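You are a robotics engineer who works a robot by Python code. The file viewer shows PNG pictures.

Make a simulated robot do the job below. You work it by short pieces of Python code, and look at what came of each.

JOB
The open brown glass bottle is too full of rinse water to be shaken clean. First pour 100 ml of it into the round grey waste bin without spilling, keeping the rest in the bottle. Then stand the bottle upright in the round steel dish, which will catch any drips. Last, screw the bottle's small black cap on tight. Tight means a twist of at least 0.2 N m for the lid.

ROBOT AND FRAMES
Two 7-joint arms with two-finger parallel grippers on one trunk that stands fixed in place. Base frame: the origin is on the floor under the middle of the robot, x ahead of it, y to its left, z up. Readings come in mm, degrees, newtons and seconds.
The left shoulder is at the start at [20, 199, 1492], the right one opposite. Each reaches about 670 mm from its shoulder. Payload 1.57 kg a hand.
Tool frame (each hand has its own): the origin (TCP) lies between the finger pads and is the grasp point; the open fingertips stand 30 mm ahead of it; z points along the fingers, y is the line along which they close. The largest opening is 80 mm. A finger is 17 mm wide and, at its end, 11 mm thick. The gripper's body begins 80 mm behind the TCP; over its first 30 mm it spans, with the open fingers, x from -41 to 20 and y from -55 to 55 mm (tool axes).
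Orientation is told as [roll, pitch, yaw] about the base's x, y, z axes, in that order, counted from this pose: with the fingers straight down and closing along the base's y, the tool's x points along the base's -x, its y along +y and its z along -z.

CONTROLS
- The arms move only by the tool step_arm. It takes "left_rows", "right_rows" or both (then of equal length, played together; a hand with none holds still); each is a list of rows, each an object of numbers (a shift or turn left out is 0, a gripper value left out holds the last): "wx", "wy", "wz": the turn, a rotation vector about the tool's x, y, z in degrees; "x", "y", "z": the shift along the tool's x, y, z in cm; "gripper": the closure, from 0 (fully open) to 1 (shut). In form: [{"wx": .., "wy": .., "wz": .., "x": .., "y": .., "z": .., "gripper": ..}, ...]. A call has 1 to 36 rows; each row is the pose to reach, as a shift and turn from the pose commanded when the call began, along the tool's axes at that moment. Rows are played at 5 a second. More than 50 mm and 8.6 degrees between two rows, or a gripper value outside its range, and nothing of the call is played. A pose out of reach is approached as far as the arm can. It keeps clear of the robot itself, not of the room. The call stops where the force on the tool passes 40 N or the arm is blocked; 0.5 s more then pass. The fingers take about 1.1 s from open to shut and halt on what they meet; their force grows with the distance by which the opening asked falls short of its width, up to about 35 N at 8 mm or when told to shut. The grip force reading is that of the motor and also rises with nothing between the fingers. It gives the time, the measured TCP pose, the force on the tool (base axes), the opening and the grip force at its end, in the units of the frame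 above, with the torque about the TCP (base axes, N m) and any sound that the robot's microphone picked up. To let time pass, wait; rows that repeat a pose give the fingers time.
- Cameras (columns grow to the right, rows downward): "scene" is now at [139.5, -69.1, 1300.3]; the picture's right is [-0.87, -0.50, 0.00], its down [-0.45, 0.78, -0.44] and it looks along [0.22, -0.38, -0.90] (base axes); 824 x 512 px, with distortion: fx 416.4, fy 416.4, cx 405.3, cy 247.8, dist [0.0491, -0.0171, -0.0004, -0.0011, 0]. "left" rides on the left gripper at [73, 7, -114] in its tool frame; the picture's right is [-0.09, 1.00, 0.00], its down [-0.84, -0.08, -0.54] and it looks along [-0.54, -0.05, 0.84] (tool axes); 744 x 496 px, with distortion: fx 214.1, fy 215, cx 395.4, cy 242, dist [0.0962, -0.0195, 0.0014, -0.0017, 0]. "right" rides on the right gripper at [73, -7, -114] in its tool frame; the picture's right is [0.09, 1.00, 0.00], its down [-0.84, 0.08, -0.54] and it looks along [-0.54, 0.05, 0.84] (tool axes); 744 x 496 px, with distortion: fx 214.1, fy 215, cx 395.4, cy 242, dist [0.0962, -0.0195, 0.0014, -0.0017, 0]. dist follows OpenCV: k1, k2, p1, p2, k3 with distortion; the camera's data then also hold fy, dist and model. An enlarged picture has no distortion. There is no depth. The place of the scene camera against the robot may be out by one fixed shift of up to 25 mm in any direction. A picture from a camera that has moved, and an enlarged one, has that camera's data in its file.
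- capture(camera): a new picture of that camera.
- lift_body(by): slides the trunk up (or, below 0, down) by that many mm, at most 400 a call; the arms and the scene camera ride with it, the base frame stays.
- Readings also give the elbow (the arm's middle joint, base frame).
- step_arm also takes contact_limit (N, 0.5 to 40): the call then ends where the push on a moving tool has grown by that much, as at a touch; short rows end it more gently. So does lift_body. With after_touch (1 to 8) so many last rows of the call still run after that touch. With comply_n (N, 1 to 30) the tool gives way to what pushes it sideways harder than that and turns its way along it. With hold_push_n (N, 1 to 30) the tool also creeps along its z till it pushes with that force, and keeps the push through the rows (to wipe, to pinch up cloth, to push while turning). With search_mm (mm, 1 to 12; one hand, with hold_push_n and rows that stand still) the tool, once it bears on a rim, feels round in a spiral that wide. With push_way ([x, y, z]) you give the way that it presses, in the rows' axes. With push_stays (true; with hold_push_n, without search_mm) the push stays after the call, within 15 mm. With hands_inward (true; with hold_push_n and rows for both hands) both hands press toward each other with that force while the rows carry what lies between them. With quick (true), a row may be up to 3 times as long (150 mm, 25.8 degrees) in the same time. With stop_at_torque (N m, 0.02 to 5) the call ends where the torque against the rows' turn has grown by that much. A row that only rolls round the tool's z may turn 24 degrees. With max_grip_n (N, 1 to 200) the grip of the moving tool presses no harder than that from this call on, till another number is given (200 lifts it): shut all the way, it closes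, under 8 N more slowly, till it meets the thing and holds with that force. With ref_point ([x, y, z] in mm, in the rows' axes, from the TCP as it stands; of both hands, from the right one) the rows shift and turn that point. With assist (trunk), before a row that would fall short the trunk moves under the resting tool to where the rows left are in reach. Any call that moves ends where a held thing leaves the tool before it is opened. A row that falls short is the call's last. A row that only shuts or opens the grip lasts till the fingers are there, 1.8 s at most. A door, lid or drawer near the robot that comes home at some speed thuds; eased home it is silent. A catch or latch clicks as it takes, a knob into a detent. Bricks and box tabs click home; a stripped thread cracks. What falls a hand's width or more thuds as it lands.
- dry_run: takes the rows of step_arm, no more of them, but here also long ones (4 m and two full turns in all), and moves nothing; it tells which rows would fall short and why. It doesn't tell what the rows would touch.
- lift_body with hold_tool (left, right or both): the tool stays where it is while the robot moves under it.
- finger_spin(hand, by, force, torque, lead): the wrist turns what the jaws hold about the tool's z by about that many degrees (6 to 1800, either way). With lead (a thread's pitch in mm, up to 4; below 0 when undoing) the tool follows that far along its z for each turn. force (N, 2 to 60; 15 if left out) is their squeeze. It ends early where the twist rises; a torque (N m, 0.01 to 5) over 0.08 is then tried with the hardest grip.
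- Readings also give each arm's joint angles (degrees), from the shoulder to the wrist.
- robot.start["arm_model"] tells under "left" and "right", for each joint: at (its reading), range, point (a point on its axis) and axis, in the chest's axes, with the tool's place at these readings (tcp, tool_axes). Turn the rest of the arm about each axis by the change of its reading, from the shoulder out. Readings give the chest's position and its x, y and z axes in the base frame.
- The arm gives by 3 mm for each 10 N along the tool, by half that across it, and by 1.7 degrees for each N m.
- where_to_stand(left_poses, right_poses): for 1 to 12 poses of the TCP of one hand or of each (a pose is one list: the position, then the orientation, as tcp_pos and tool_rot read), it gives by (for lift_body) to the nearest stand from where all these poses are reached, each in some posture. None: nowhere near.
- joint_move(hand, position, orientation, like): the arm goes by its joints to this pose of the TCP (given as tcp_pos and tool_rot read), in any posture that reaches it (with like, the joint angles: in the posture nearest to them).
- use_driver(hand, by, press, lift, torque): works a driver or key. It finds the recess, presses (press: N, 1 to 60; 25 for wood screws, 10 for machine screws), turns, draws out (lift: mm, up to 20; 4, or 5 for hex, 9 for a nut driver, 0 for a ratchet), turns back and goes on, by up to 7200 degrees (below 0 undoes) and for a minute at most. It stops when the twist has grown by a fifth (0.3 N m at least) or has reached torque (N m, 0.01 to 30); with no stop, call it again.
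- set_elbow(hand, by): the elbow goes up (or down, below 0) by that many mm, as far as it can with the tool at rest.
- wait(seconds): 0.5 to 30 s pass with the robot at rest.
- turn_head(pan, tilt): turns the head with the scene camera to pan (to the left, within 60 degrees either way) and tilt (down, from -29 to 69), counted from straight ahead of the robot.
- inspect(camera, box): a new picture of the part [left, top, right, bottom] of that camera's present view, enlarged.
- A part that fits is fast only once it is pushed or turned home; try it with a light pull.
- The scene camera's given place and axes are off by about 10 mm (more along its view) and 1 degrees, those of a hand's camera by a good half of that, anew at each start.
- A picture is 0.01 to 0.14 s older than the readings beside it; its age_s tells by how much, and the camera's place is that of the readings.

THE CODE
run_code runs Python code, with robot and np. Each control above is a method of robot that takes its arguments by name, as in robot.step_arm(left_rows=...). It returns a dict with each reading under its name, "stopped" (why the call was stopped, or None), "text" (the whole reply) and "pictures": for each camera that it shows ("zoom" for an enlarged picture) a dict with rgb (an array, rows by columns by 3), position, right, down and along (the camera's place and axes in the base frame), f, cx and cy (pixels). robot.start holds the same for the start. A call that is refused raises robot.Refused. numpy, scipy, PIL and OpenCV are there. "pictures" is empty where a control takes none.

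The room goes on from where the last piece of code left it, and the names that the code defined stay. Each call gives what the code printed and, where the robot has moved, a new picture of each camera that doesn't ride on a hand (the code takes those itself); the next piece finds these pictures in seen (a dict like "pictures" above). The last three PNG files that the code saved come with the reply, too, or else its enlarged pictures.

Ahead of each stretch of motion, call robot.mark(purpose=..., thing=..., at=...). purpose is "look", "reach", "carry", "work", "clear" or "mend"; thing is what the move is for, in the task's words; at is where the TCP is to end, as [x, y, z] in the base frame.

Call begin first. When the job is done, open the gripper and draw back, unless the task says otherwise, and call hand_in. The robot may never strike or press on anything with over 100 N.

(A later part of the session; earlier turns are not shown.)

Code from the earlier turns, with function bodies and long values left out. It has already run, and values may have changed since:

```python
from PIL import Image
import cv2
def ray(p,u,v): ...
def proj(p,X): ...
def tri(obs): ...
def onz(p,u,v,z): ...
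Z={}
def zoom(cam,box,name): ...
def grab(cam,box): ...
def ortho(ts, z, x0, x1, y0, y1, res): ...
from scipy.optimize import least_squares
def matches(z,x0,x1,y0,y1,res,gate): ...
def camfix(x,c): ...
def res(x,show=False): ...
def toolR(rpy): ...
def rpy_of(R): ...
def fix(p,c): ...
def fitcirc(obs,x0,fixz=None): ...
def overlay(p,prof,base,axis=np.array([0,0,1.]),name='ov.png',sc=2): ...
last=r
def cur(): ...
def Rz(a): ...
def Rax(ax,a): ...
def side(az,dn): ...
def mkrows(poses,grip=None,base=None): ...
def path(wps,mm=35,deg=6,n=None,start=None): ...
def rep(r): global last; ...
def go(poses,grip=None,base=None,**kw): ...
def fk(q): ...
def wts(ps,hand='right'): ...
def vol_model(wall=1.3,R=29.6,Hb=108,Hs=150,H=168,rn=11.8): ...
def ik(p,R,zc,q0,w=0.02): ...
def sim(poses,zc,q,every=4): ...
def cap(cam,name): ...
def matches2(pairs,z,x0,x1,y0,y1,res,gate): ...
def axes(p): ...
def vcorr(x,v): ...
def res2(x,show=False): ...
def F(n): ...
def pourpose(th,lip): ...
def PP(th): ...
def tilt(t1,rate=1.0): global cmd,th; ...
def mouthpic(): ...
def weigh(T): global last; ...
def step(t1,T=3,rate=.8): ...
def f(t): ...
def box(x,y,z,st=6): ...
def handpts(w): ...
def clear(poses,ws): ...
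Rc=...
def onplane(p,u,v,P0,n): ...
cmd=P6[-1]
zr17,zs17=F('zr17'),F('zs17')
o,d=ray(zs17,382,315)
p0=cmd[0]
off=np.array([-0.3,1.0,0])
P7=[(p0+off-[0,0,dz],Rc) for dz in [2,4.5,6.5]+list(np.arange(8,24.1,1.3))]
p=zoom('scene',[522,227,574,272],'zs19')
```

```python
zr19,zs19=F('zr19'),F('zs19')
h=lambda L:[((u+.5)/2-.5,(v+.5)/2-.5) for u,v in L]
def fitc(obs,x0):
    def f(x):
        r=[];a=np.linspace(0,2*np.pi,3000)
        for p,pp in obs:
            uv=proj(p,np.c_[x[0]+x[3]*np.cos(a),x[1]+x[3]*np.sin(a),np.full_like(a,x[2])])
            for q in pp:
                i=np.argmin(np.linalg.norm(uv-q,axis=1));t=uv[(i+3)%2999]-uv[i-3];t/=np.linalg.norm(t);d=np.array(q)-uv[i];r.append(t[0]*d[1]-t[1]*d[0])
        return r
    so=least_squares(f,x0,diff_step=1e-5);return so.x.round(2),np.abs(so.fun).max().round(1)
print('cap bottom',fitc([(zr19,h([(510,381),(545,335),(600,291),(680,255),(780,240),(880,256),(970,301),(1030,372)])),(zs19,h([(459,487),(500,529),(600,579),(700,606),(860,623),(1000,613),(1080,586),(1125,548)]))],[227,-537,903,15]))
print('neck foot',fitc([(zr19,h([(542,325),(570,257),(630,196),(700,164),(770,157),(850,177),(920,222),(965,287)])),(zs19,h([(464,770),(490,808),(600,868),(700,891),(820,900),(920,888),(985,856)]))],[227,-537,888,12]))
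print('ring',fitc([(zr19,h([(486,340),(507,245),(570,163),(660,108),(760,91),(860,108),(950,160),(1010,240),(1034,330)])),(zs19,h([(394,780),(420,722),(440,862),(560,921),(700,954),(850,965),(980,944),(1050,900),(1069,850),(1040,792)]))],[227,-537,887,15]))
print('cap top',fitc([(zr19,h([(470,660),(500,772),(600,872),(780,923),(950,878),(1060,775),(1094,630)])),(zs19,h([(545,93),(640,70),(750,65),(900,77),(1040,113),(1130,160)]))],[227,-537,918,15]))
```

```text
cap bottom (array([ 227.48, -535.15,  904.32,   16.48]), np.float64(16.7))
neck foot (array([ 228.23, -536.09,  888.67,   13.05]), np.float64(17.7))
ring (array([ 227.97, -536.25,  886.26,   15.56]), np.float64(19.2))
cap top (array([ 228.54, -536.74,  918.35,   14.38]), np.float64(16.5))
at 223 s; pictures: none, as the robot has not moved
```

```python
sets={'cap bottom':([(510,381),(545,335),(600,291),(680,255),(780,240),(880,256),(970,301),(1030,372)],[(459,487),(500,529),(600,579),(700,606),(860,623),(1000,613),(1080,586),(1125,548)],903),
'neck foot':([(542,325),(570,257),(630,196),(700,164),(770,157),(850,177),(920,222),(965,287)],[(464,770),(490,808),(600,868),(700,891),(820,900),(920,888),(985,856)],888),
'ring':([(486,340),(507,245),(570,163),(660,108),(760,91),(860,108),(950,160),(1010,240),(1034,330)],[(394,780),(440,862),(560,921),(700,954),(850,965),(980,944),(1050,900),(1069,850)],887),
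'cap top':([(470,660),(500,772),(600,872),(780,923),(950,878),(1060,775),(1094,630)],[(545,93),(640,70),(750,65),(900,77),(1040,113),(1130,160)],918)}
for k,(a,b,z) in sets.items():
    x,e=fitcirc([(zr19,h(a)),(zs19,h(b))],[227,-537,z,15]);print(k,x,e,'| hand',fitcirc([(zr19,h(a))],x,x[2]),'| scene',fitcirc([(zs19,h(b))],x,x[2]))
print(Z['zr19']['position'],Z['zr18']['position'],Z['zr17']['position'],Z['zs19']['position'],Z['zs17']['position'],Z['zs19']['along'],Z['zs17']['along'])
```

```text
cap bottom [ 227.1 -535.9  903.6   15.8] 1.83 | hand (array([ 229.1, -536.4,  903.6,   14.7]), np.float64(0.12)) | scene (array([ 225.8, -534.4,  903.6,   14.5]), np.float64(0.15))
neck foot [ 228.  -536.5  888.1   12.6] 1.71 | hand (array([ 229.9, -537. ,  888.1,   11.6]), np.float64(0.09)) | scene (array([ 226.7, -535.8,  888.1,   11.9]), np.float64(0.1))
ring [ 228.1 -536.3  886.3   15.5] 1.76 | hand (array([ 229.8, -537. ,  886.3,   14.7]), np.float64(0.05)) | scene (array([ 226.7, -536.1,  886.3,   15. ]), np.float64(0.24))
cap top [ 227.9 -536.6  918.5   14.1] 1.64 | hand (array([ 229.1, -536.7,  918.5,   14.2]), np.float64(0.08)) | scene (array([ 226.3, -536.9,  918.5,   14.2]), np.float64(0.11))
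[ 264.7 -599.6 1050.9] [ 264.7 -599.6 1050.9] [ 263.8 -600.8 1058. ] [ 164.8 -112.6 1088.6] [ 164.8 -112.6 1088.6] [ 0.4632 -0.8032 -0.3745] [ 0.4632 -0.8032 -0.3746]
at 223 s; pictures: none, as the robot has not moved
```

```python
O=np.zeros(3);off=np.array([0.95,-0.4,0])
P7=[(off+[0,0,.3],Rc),(off+[0,0,.3],Rc)]+[(off-[0,0,dz],Rc) for dz in np.arange(1,16.1,1.25)]
r=go(P7,base=(O,Rc),contact_limit=4)
def look(tag,g=2.0):
    a=zoom('right',[368,192,428,256],'zr'+tag);b=zoom('scene',[522,227,574,272],'zs'+tag)
    for n,p in (('zr',a),('zs',b)): Image.fromarray(np.clip(p['rgb']*g,0,255).astype(np.uint8)).save(n+tag+'.png')
look('20')
```

```text
226.1 stop stopped in row 13 (right hand): the force on the tool changed by as much as was asked; the commanded pose now lies on the row's line, as far along as the tool got | p [227.9, -536.8, 926.6] [0.2, 0.0, 114.7] F [-0.1, -0.9, 0.9] mean None M [0.01, 0.04, 0.03] w 28.4 34.5 
  q [15.7, 93.4, -37.0, 72.5, 99.8, -70.8, -135.3] elb [40.8, -440.0, 1204.2] chest [-0.3, 0.1, 1202.2]
  >> right joints allow a turn about the tool's z of: [300.0, -30.0]
  >> stopped in row 13 (right hand): the force on the tool changed by as much as was asked; the commanded pose now lies on the row's line, as far along as the tool got
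zr20 (500, 744, 3) 1684.6 351.4 390.3
zs20 (511, 824, 3) 4743.1 -1206.2 235.9
at 226 s; pictures: scene, zr20.png, zs20.png
```

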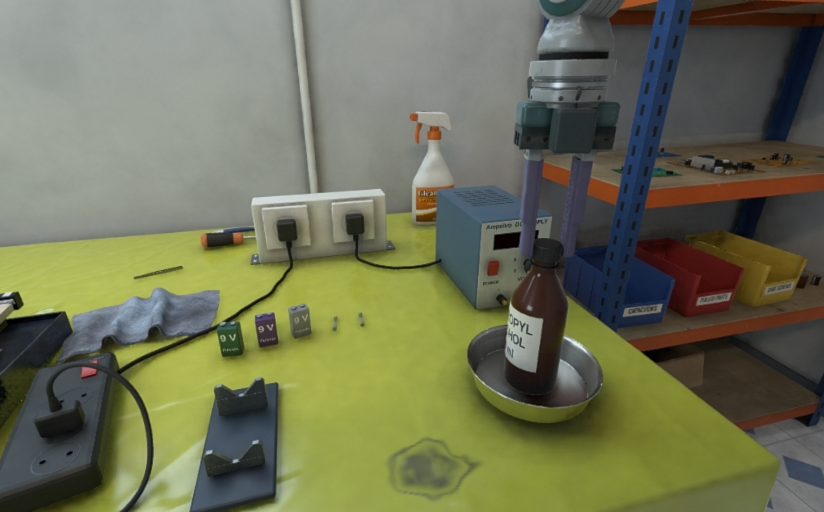

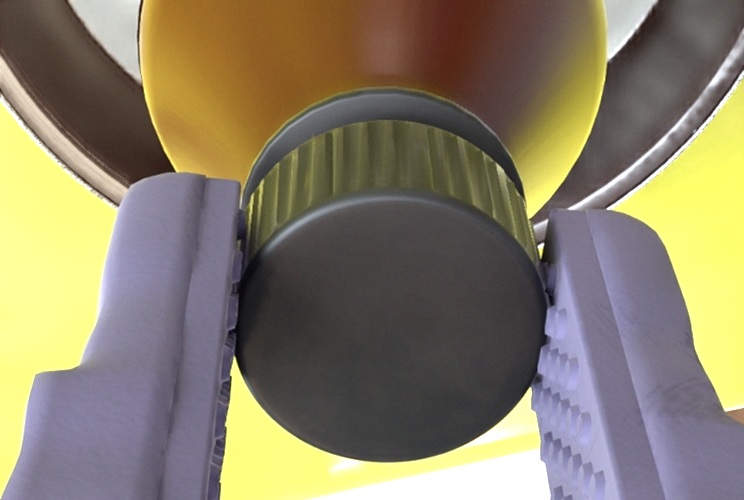

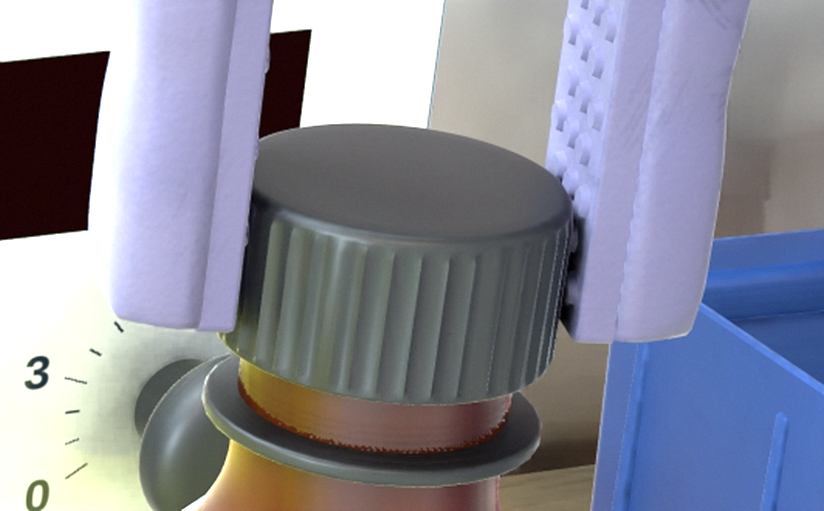

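```python
def lab(): return np.clip(grab('scene',[462,225,612,425])['rgb'][:,200:624]*1.6,0,255).astype(np.uint8)
labs=[lab()]
robot.mark(purpose='work',thing='screw the small black cap on tight',at=[228,-537,922])
r=rep(robot.step_arm(right_rows=[{'wz':0},{'wz':0}]+[{'wz':float(a)} for a in [4,10,18,28,40,52,64,76,88,100,110,118,120]],hold_push_n=10,stop_at_torque=0.25))
look('21');labs.append(lab());Image.fromarray(np.hstack(labs[-3:])).save('lab.png')
```

```text
229.6 stop None | p [228.8, -537.6, 925.1] [0.3, 0.0, -5.1] F [-2.1, 1.7, 8.0] mean None M [0.11, 0.12, 0.0] w 28.4 34.9 
  q [14.8, 92.8, -35.9, 71.8, 99.9, -71.1, -16.1] elb [39.4, -437.8, 1202.4] chest [0.7, -0.6, 1200.7]
  >> right joints allow a turn about the tool's z of: [180.0, -150.0]
zr21 (500, 744, 3) 1684.6 351.4 390.3
zs21 (511, 824, 3) 4743.1 -1206.2 235.9
at 230 s; pictures: scene, zr21.png, zs21.png, lab.png
```

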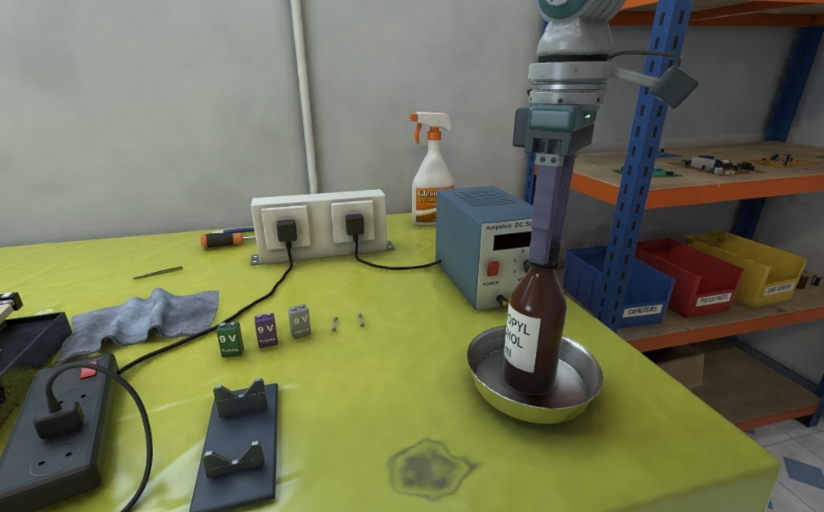

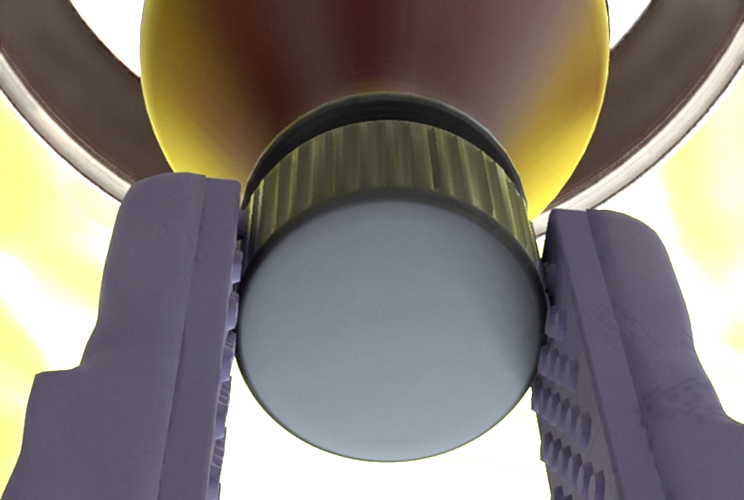

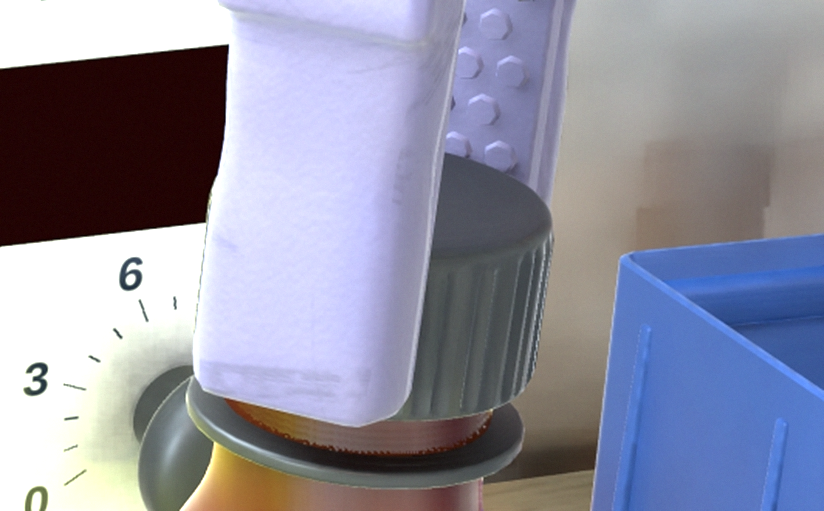

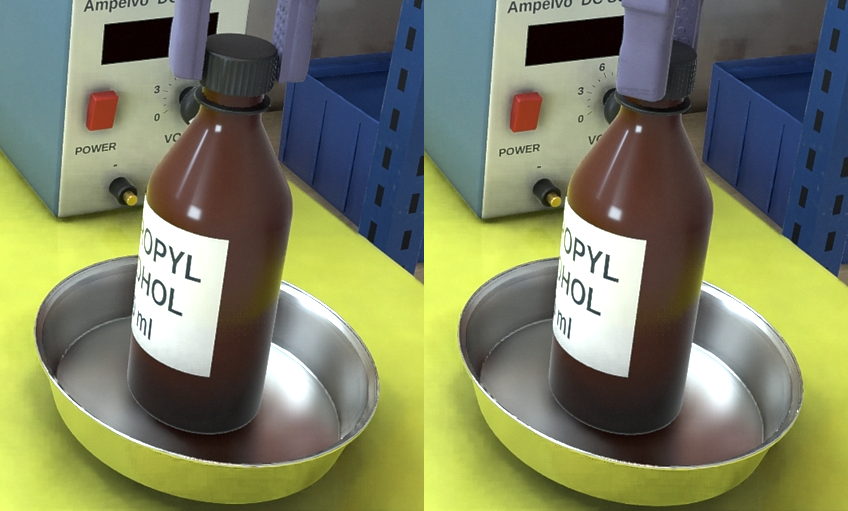

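```python
A=[4,10]+list(range(20,171,10))+[175]
r=rep(robot.step_arm(right_rows=[{'wz':0},{'wz':0}]+[{'wz':float(a)} for a in A],hold_push_n=18,stop_at_torque=0.28))
look('22');labs.append(lab());Image.fromarray(np.hstack(labs[-3:])).save('lab.png')
```

```text
234.2 stop None | p [229.0, -540.0, 922.8] [0.5, 0.1, -179.8] F [0.0, -1.4, 17.6] mean None M [-0.01, 0.08, 0.12] w 28.4 35.1 
  q [13.3, 92.5, -34.7, 72.0, 98.9, -70.5, 159.3] elb [41.1, -436.2, 1202.4] chest [0.4, -1.9, 1199.9]
  >> right joints allow a turn about the tool's z of: [10.0, -330.0]
zr22 (500, 744, 3) 1684.6 351.4 390.3
zs22 (511, 824, 3) 4743.1 -1206.2 235.9
at 234 s; pictures: scene, zr22.png, zs22.png, lab.png
```

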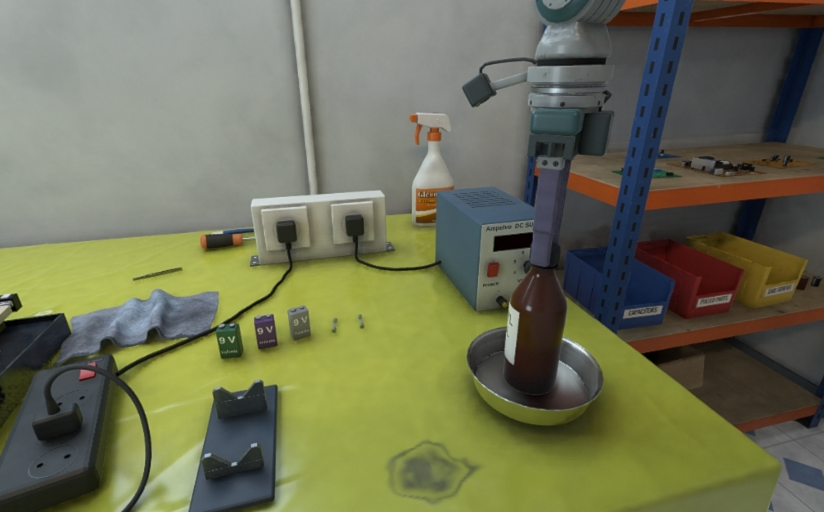

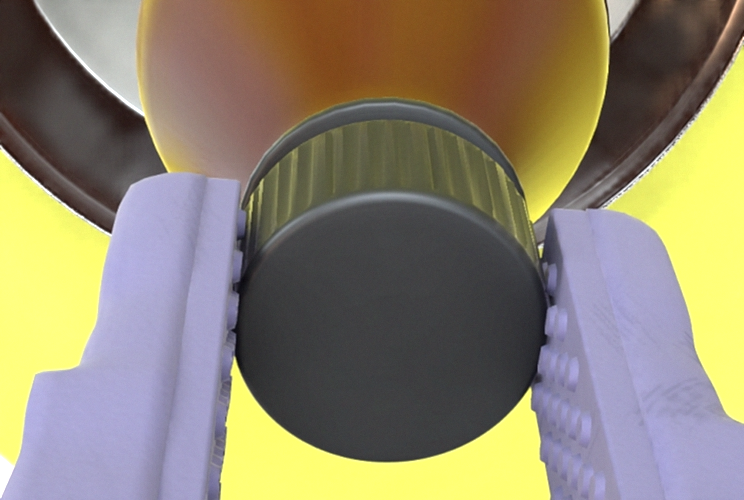

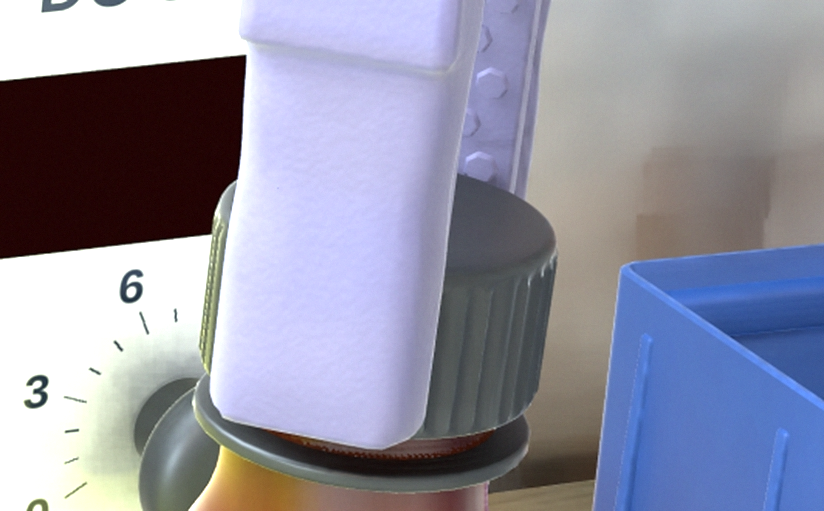

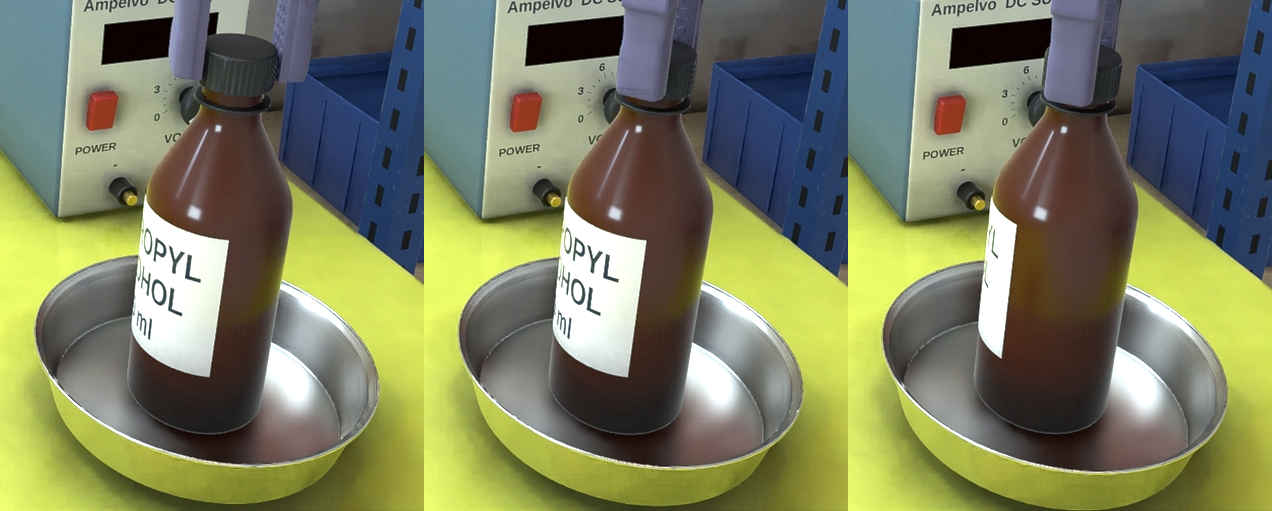

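```python
r=robot.capture(camera='scene');print(r.keys())
for i in range(6):
    r=robot.capture(camera='right');print(r.get('time_s'),r.get('right_moment'),r.get('right_contact_force'))
cap('right','r22')
```

```text
dict_keys(['stopped', 'text', 'taken', 'pictures'])
None None None
None None None
None None None
None None None
None None None
None None None
at 234 s; pictures: r22.png
```

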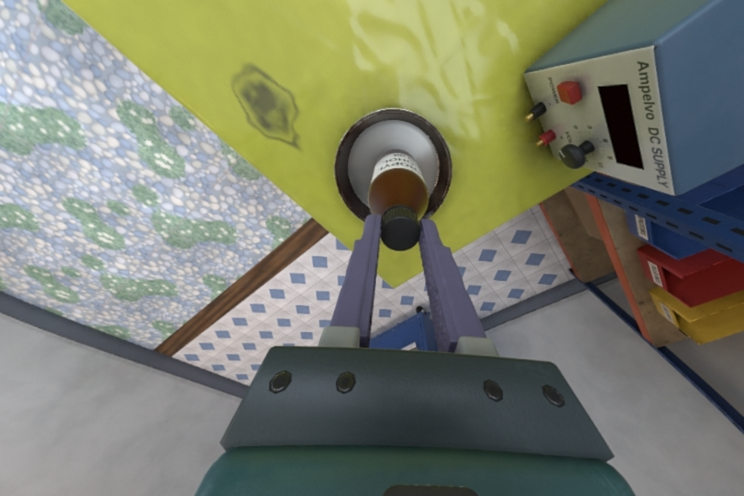

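```python
r=rep(robot.wait(seconds=0.5))
```

```text
234.7 stop None | p [229.0, -540.0, 922.8] [0.5, 0.1, -179.9] F [0.0, 0.1, 18.4] mean [0.23, -1.28, 17.91] M [-0.06, 0.09, 0.09] w 28.4 35.3 
  q [13.3, 92.5, -34.7, 72.0, 99.0, -70.5, 159.4] elb [41.1, -436.2, 1202.4] chest [0.4, -1.8, 1199.9]
at 235 s; pictures: scene
```

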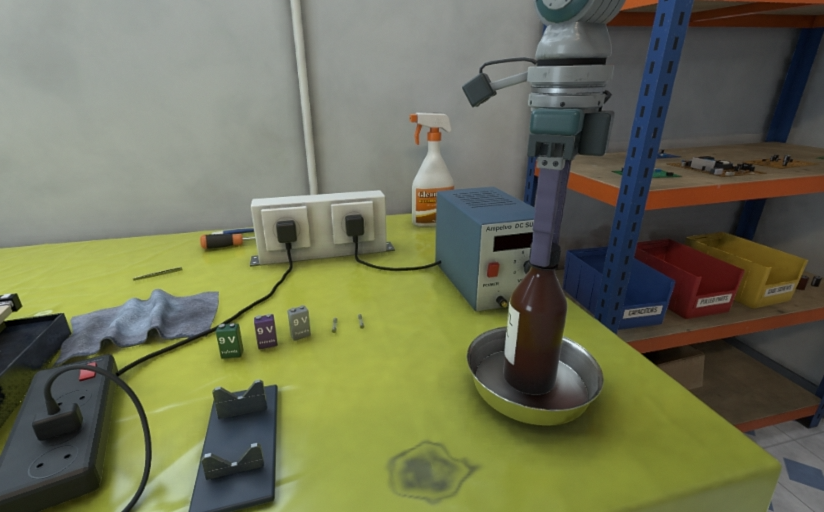

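```python
rows=[{'z':-.25},{'z':-.45},{'z':-.5,'gripper':.5},{'z':-.5,'gripper':.5},{'z':-.5,'wz':-2}]+[{'z':-.5,'wz':-float(a)} for a in [10,26,46,68,90,112,134,156,178,200,220,235,243,245]]
r=rep(robot.step_arm(right_rows=rows))
look('23');labs.append(lab());Image.fromarray(np.hstack(labs[-3:])).save('lab.png')
```

```text
239.2 stop None | p [228.5, -536.1, 919.3] [0.2, 0.1, 65.0] F [0.1, -0.7, -0.3] mean None M [0.02, 0.03, 0.02] w 40.6 0.0 
  q [15.2, 92.3, -36.7, 71.9, 99.2, -70.6, -85.6] elb [39.6, -438.9, 1201.5] chest [-0.8, -0.2, 1200.2]
  >> right joints allow a turn about the tool's z of: [250.0, -80.0]
zr23 (500, 744, 3) 1684.6 351.4 390.3
zs23 (511, 824, 3) 4743.1 -1206.2 235.9
at 239 s; pictures: scene, zr23.png, zs23.png, lab.png
```

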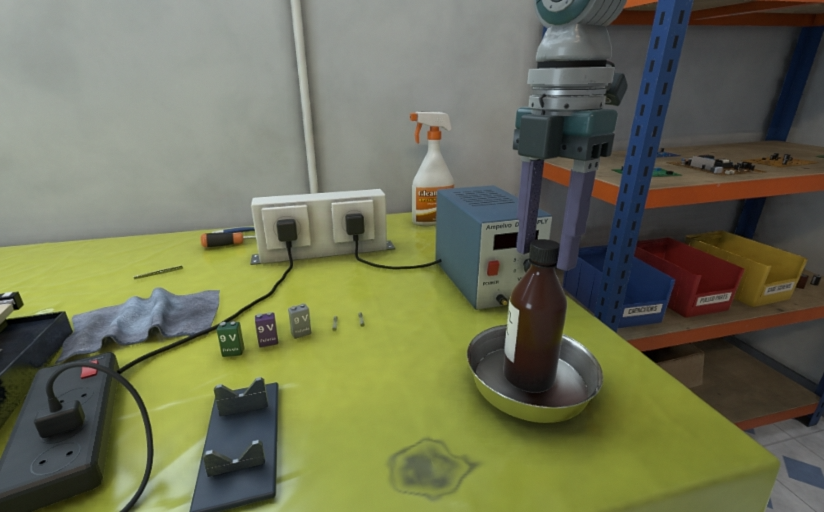

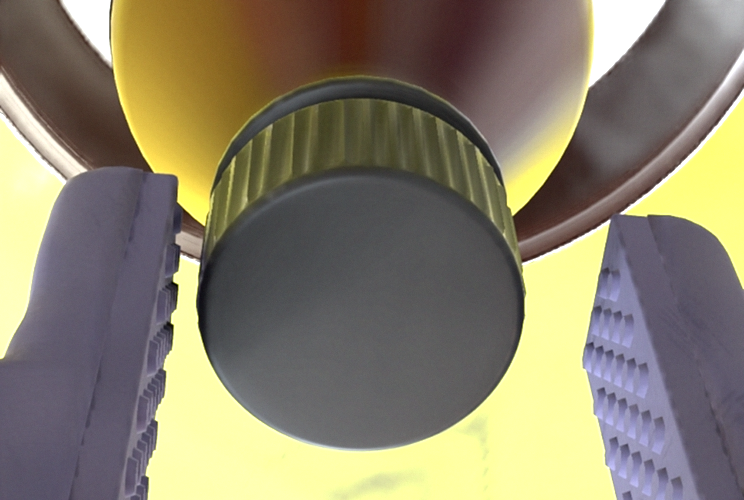

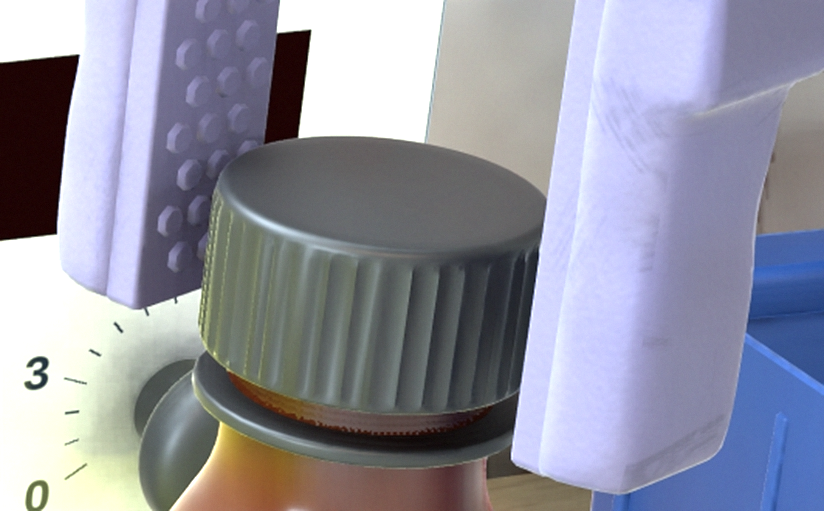

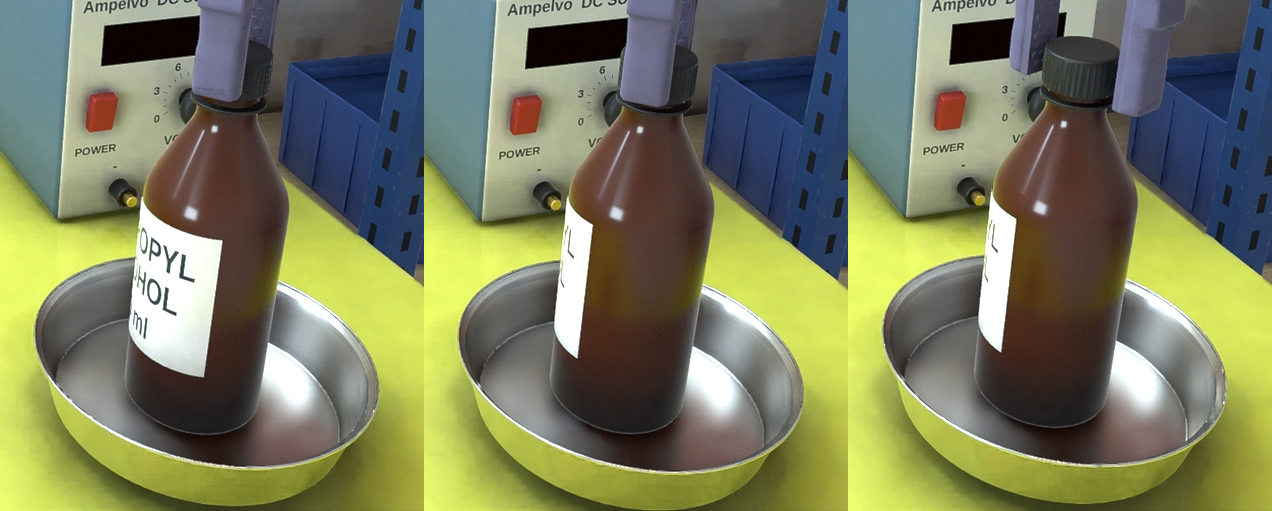

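```python
def captool(n,pts):
    p=F(n);p_,R_=cur()
    def f(x):
        return [np.linalg.norm((R_.T@(onplane(p,u,v,p_+R_@[0,0,x[2]],R_[:,2])-p_))[:2]-x[:2])-14.2 for u,v in pts]
    so=least_squares(f,[0,0,18]);return so.x.round(2),np.abs(so.fun).max().round(2)
ref=h([(470,660),(500,772),(600,872),(780,923),(950,878),(1060,775),(1094,630)])+[(390,188)]
a=captool('zr23',ref);b=captool('zr23',[(198,305),(215,378),(270,429),(365,450),(450,428),(505,372),(524,305),(358,167)]);print(a,b)
print(cur()[1]@(b[0]-a[0]))
w=last['right_grip_width']/2;p_,R_=cur()
for u,v in [(177,175),(611,214)]: print((R_.T@(onplane(F('zr23'),u,v,p_+R_@[0,0,30],R_[:,2])-p_)).round(1))
```

```text
(array([ 1.6 , -0.72, 15.05]), np.float64(0.12)) (array([ 5.39, -3.96, 10.68]), np.float64(0.14))
[ 1.3517385  -4.80372823  4.36527182]
[  8.2 -21.6  30. ]
[ 7.9 20.3 30. ]
at 239 s; pictures: none, as the robot has not moved
```

```python
p_,R_=cur();Rn=side(65,90)
d=np.array([230.0,-540.8,923.4])-p_
go([(d*.5,Rn),(d,Rn),(d,Rn)],base=(O,Rn))
rep(robot.step_arm(right_rows=[{'gripper':1.0}]))
pfree=cur()[0]
cN=np.array([-0.03,0.2,-0.47])
def cop(r):
    f=np.array(r.get('right_mean force') or r['right_contact_force']);M=np.array(r['right_moment']);N=f[2]+3.4;H=189
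    print('   CoP',round((-M[1]*1000-H*f[0])/N,1),round((M[0]*1000-H*f[1])/N,1),'N',round(N,1))
r=go([(cN*n,Rn) for n in (3,7,11,15,19,22,24,24,24,24)],base=(O,Rn));cop(r)
look('24')
```

```text
240.0 stop None | p [228.8, -540.9, 923.0] [0.1, 0.0, 64.8] F [0.4, -0.1, -0.3] mean None M [0.01, 0.01, 0.01] w 40.6 0.1 
  q [16.0, 91.5, -35.5, 70.0, 98.3, -72.5, -86.7] elb [42.6, -438.0, 1197.2] chest [-0.8, -0.2, 1200.2]
  >> right joints allow a turn about the tool's z of: [250.0, -80.0]
240.7 stop None | p [229.0, -540.9, 923.0] [0.1, 0.0, 64.8] F [-0.4, -0.5, 0.0] mean [0.48, -0.46, 0.08] M [-0.02, -0.04, -0.02] w 28.1 34.8 
  q [16.0, 91.4, -35.5, 70.0, 98.3, -72.5, -86.7] elb [45.2, -438.2, 1195.2] chest [-0.8, -0.2, 1200.2]
  >> right joints allow a turn about the tool's z of: [250.0, -80.0]
242.8 stop None | p [229.7, -540.9, 924.1] [0.1, 0.1, 64.7] F [-2.0, 0.1, 26.3] mean [-1.92, 1.33, 25.53] M [0.14, 0.23, 0.03] w 28.1 34.8 
  q [15.6, 91.7, -35.8, 70.9, 98.5, -71.9, -85.9] elb [42.8, -438.2, 1195.8] chest [0.3, -1.9, 1200.4]
  >> right joints allow a turn about the tool's z of: [250.0, -80.0]
   CoP 4.6 -3.8 N 28.9
zr24 (500, 744, 3) 1684.6 351.4 390.3
zs24 (511, 824, 3) 4743.1 -1206.2 235.9
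at 243 s; pictures: scene, zr24.png, zs24.png
```

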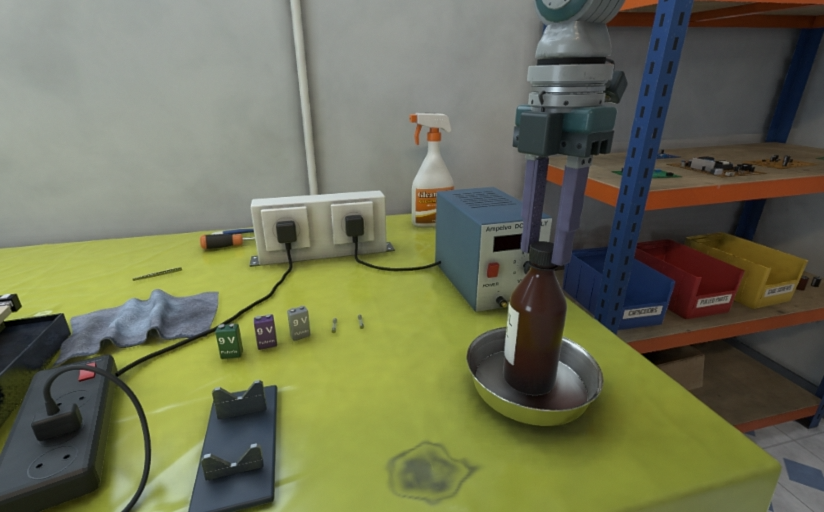

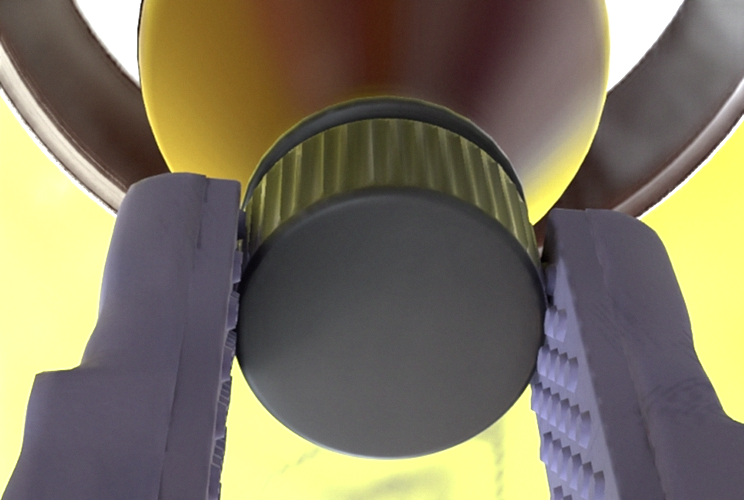

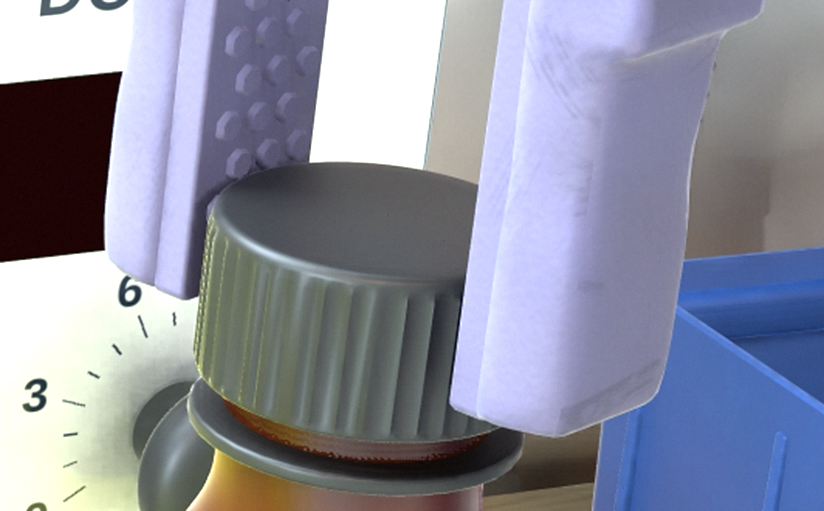

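```python
def labang():
    # azimuth of the bottle's label edges, from an unrolled view of its body
    p=fix(grab('scene',[490,290,580,400]),'scene');a=np.arange(15,185,.5)
    P=np.array([[BD2[0]+29.7*np.cos(np.radians(x)),BD2[1]+29.7*np.sin(np.radians(x)),z] for z in np.arange(845,760,-.5) for x in a])
    uv=proj(p,P).astype(np.float32).reshape(-1,len(a),2)
    return cv2.remap(p['rgb'],uv[...,0],uv[...,1],cv2.INTER_LINEAR)
BD2=np.array([230,-540.8]);labs.append(lab())
P=[(cN*3,Rn),(cN*6,Rn)]+[(cN*6.5-[0,0,a/120],Rz(-a)@Rn) for a in np.arange(2,41,2.5)]
r=go(P,base=(O,Rn),stop_at_torque=0.33);cop(r)
look('25');labs.append(lab());Image.fromarray(np.hstack(labs[-2:])).save('lab.png')
```

```text
247.4 stop None | p [230.2, -540.3, 923.8] [-0.3, 0.1, 25.8] F [-2.4, 0.7, 30.5] mean None M [0.21, 0.23, 0.19] w 28.1 35.1 
  q [14.8, 92.2, -35.7, 71.7, 98.9, -70.8, -46.4] elb [44.8, -440.5, 1201.4] chest [0.5, -2.4, 1200.4]
  >> right joints allow a turn about the tool's z of: [210.0, -120.0]
   CoP 6.6 2.3 N 33.9
zr25 (500, 744, 3) 1684.6 351.4 390.3
zs25 (511, 824, 3) 4743.1 -1206.2 235.9
at 247 s; pictures: scene, zr25.png, zs25.png, lab.png
```

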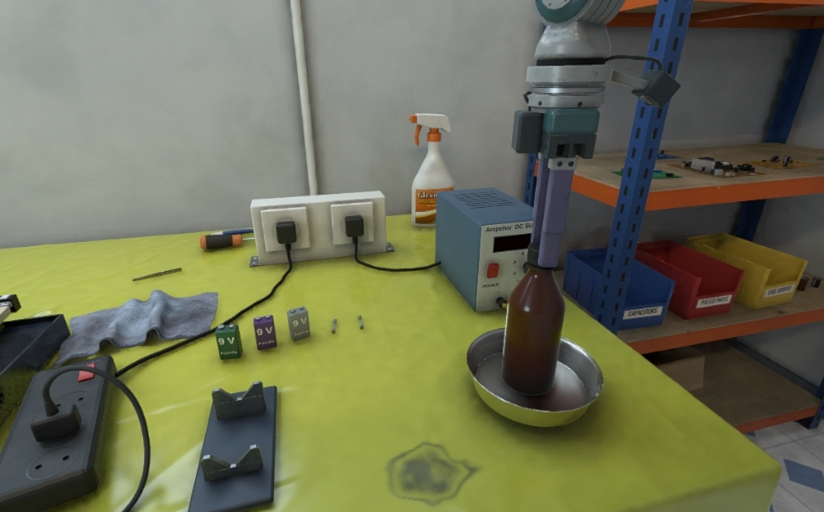

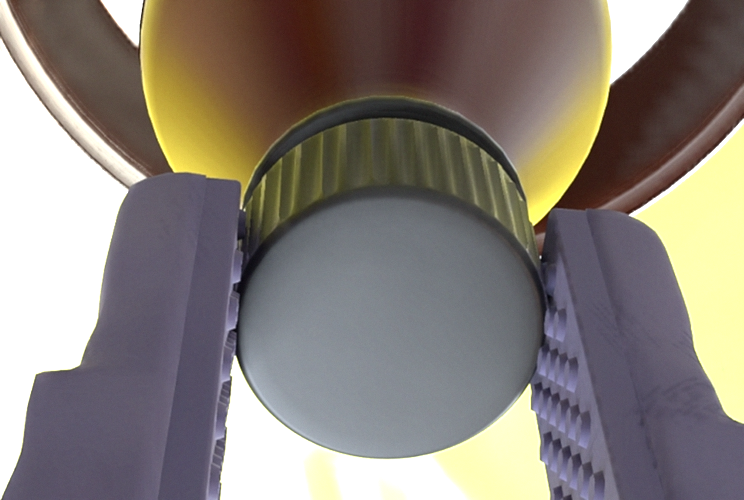

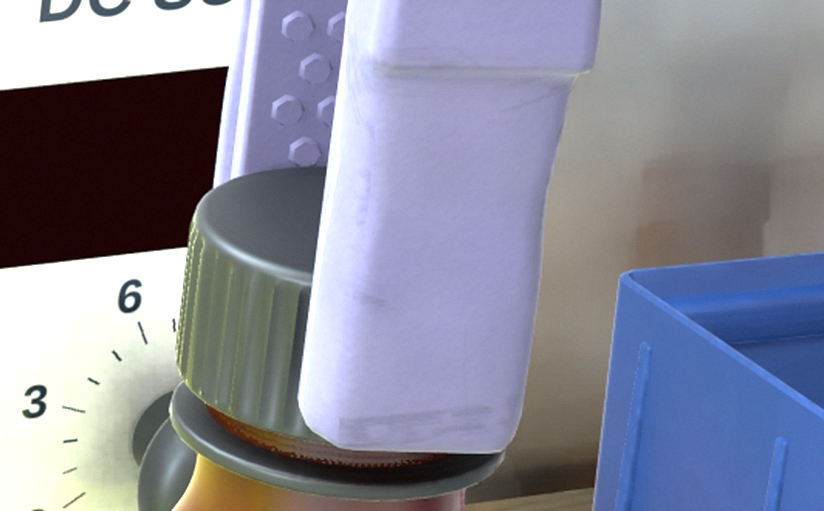

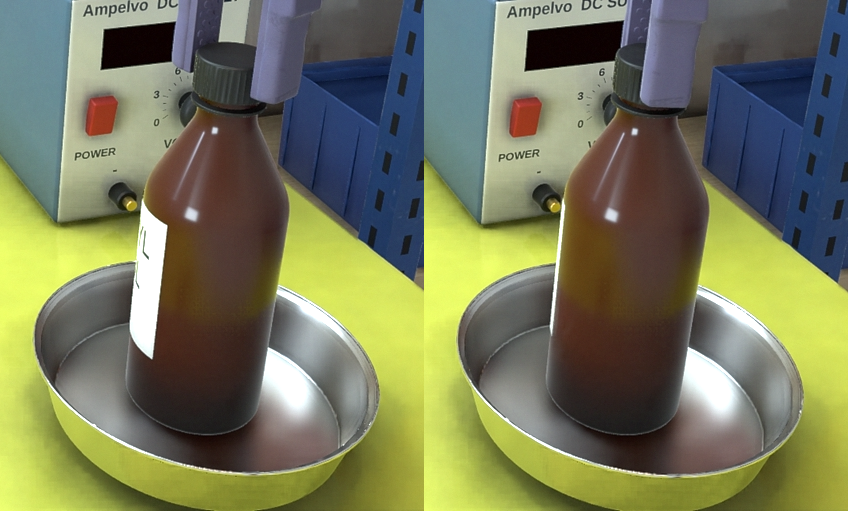

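```python
Rn=side(25.5,90)
r=go([(cN*n,Rn) for n in (2,4,5.5,5.5,5.5,5.5)],base=(O,Rn));cop(r)
zoom('right',[350,130,450,230],'zr26')
def turn(a,n,extra=0):
    global Rn
    P=[(cN*extra*min(1,(i+1)/2),Rz(-x)@Rn) for i,x in enumerate(np.linspace(0,a,n+1)[1:])]
    r=go(P,base=(O,Rn));cop(r);Rn=P[-1][1];return r
if r['stopped'] is None and r['right_mean force'][2]<38.3:
    for k in range(3):
        r=turn(7,3)
        if r['stopped']: break
zoom('right',[350,130,450,230],'zr27')
```

```text
248.7 stop None | p [230.3, -540.4, 923.7] [-0.5, 0.0, 25.4] F [-2.3, -0.1, 36.4] mean [-2.45, 0.0, 36.29] M [0.22, 0.27, 0.07] w 28.1 35.0 
  q [14.6, 92.5, -36.0, 72.2, 99.1, -70.3, -45.8] elb [41.4, -440.4, 1202.1] chest [1.3, -3.1, 1200.8]
  >> right joints allow a turn about the tool's z of: [210.0, -120.0]
   CoP 4.9 5.5 N 39.7
zr26 (500, 744, 3) 1100.8 348.2 561.3
249.6 stop None | p [230.5, -539.4, 923.5] [-0.5, -0.1, 18.8] F [-1.8, 0.7, 36.7] mean None M [0.13, 0.24, 0.23] w 28.1 35.0 
  q [14.7, 92.2, -35.8, 72.2, 98.7, -70.6, -39.0] elb [43.7, -438.8, 1200.8] chest [1.3, -3.1, 1200.8]
  >> right joints allow a turn about the tool's z of: [210.0, -130.0]
   CoP 2.5 -0.1 N 40.1
250.6 stop None | p [230.5, -539.4, 923.5] [-0.7, -0.2, 11.4] F [-0.7, -0.1, 36.5] mean None M [0.09, 0.25, 0.22] w 28.1 34.9 
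  q [14.2, 92.9, -36.2, 72.9, 99.2, -69.5, -31.5] elb [41.9, -437.2, 1203.2] chest [1.4, -3.1, 1200.8]
  >> right joints allow a turn about the tool's z of: [200.0, -140.0]
   CoP -2.9 2.7 N 39.9
251.7 stop None | p [230.7, -539.9, 923.5] [-0.7, -0.3, 4.6] F [-0.5, 0.2, 34.5] mean None M [0.01, 0.14, 0.24] w 28.1 35.2 
  q [14.3, 92.7, -36.0, 72.6, 99.0, -69.8, -24.7] elb [42.1, -438.8, 1206.8] chest [1.4, -3.0, 1200.7]
  >> right joints allow a turn about the tool's z of: [190.0, -140.0]
   CoP -1.2 -0.7 N 37.9
zr27 (500, 744, 3) 1100.8 348.2 561.3
at 252 s; pictures: scene, zr26.png, zr27.png
```

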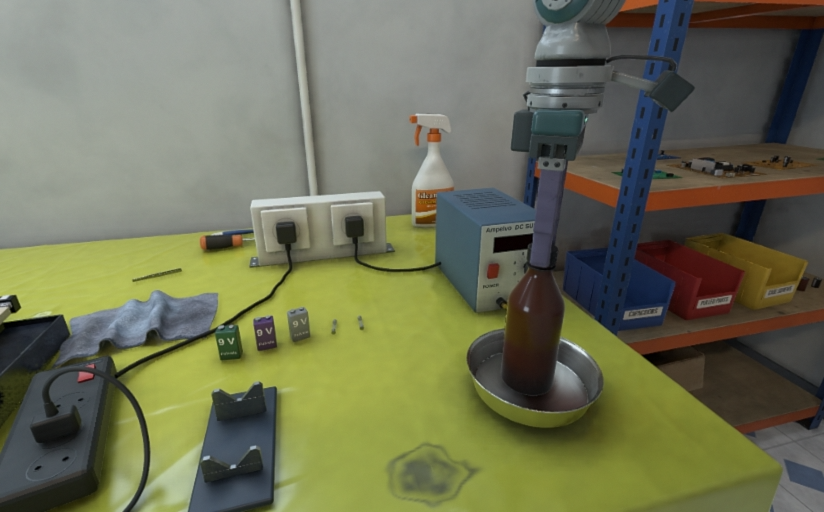

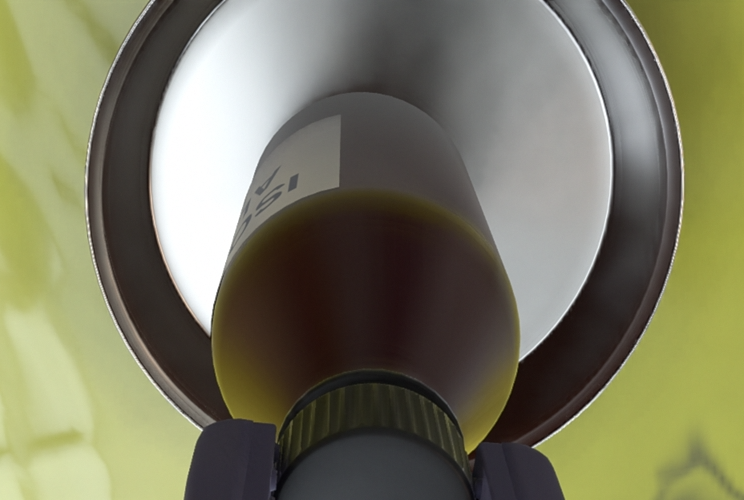

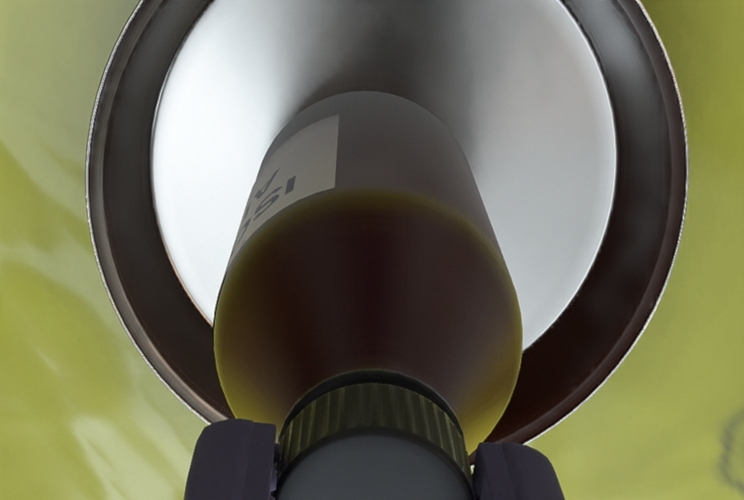

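```python
r=go([(cN*n,Rn) for n in (1.3,2.6,2.6,2.6,2.6)],base=(O,Rn));cop(r)
if r['stopped'] is None and r['right_mean force'][2]<38.7:
    ex_=float(np.clip(38.0-r['right_mean force'][2],0,1.5))
    r=turn(8,2,ex_)
    if not r['stopped']: r=turn(8,2)
zoom('right',[350,130,450,230],'zr28')
```

```text
252.8 stop None | p [230.7, -541.1, 923.2] [-0.7, -0.4, 4.4] F [-1.2, 0.0, 35.4] mean [-1.12, 0.37, 36.44] M [0.03, 0.17, 0.06] w 28.1 35.1 
  q [14.4, 92.6, -35.9, 72.4, 98.9, -70.0, -24.6] elb [44.6, -440.0, 1198.9] chest [1.4, -3.1, 1200.8]
  >> right joints allow a turn about the tool's z of: [190.0, -140.0]
   CoP 1.0 -1.0 N 39.8
253.6 stop None | p [232.4, -540.4, 923.8] [-0.5, -0.5, -3.0] F [0.2, -1.1, 36.9] mean None M [0.06, 0.13, 0.17] w 28.1 35.1 
  q [14.4, 92.4, -35.7, 72.3, 98.8, -70.2, -17.1] elb [44.6, -440.0, 1198.9] chest [1.6, -3.2, 1200.8]
  >> right joints allow a turn about the tool's z of: [180.0, -150.0]
   CoP -4.2 6.6 N 40.3
254.4 stop None | p [232.4, -540.5, 923.8] [-0.6, -0.7, -11.4] F [-1.1, -0.3, 37.6] mean None M [-0.02, 0.17, 0.23] w 28.1 34.8 
  q [14.2, 92.7, -35.9, 72.7, 99.1, -69.6, -8.8] elb [40.9, -439.7, 1205.4] chest [1.5, -3.3, 1200.8]
  >> right joints allow a turn about the tool's z of: [180.0, -160.0]
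   CoP 0.9 0.9 N 41.0
zr28 (500, 744, 3) 1100.8 348.2 561.3
at 254 s; pictures: scene, zr28.png
```

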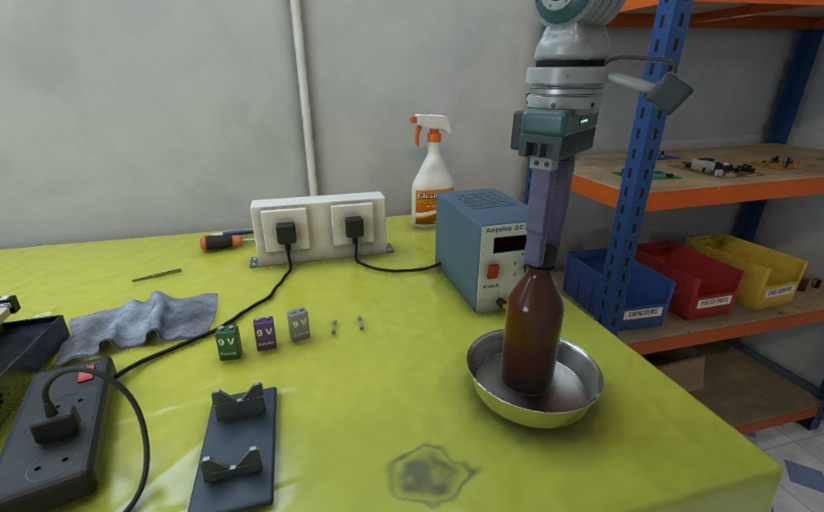

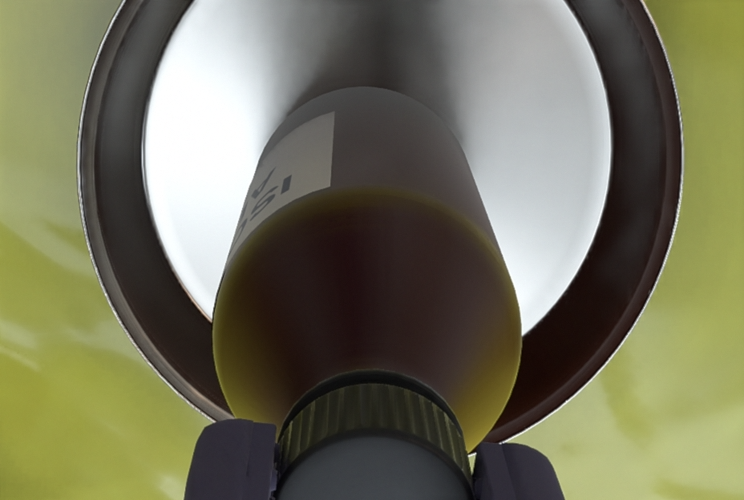

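```python
for i in range(4):
    r=robot.wait(seconds=0.5);print(r['time_s'],r['right_moment'],r['right_mean force'],r['right_joint angles'],r['right_tool_rot'])
last=r
```

```text
254.9 [0.0, 0.13, 0.16] [-0.49, -0.77, 37.97] [14.1, 92.8, -36.0, 72.7, 99.2, -69.5, -8.6] [-0.5, -0.7, -11.5]
255.4 [0.02, 0.15, 0.1] [-0.78, -0.56, 37.5] [14.1, 92.8, -36.0, 72.7, 99.3, -69.4, -8.4] [-0.4, -0.7, -11.6]
255.9 [-0.02, 0.15, 0.03] [-0.22, -0.16, 38.18] [14.1, 92.8, -36.0, 72.7, 99.3, -69.4, -8.4] [-0.5, -0.8, -11.8]
256.4 [-0.02, 0.13, 0.07] [-0.85, -0.49, 37.59] [14.1, 92.8, -36.0, 72.7, 99.3, -69.4, -8.4] [-0.5, -0.8, -11.8]
at 256 s; pictures: scene
```

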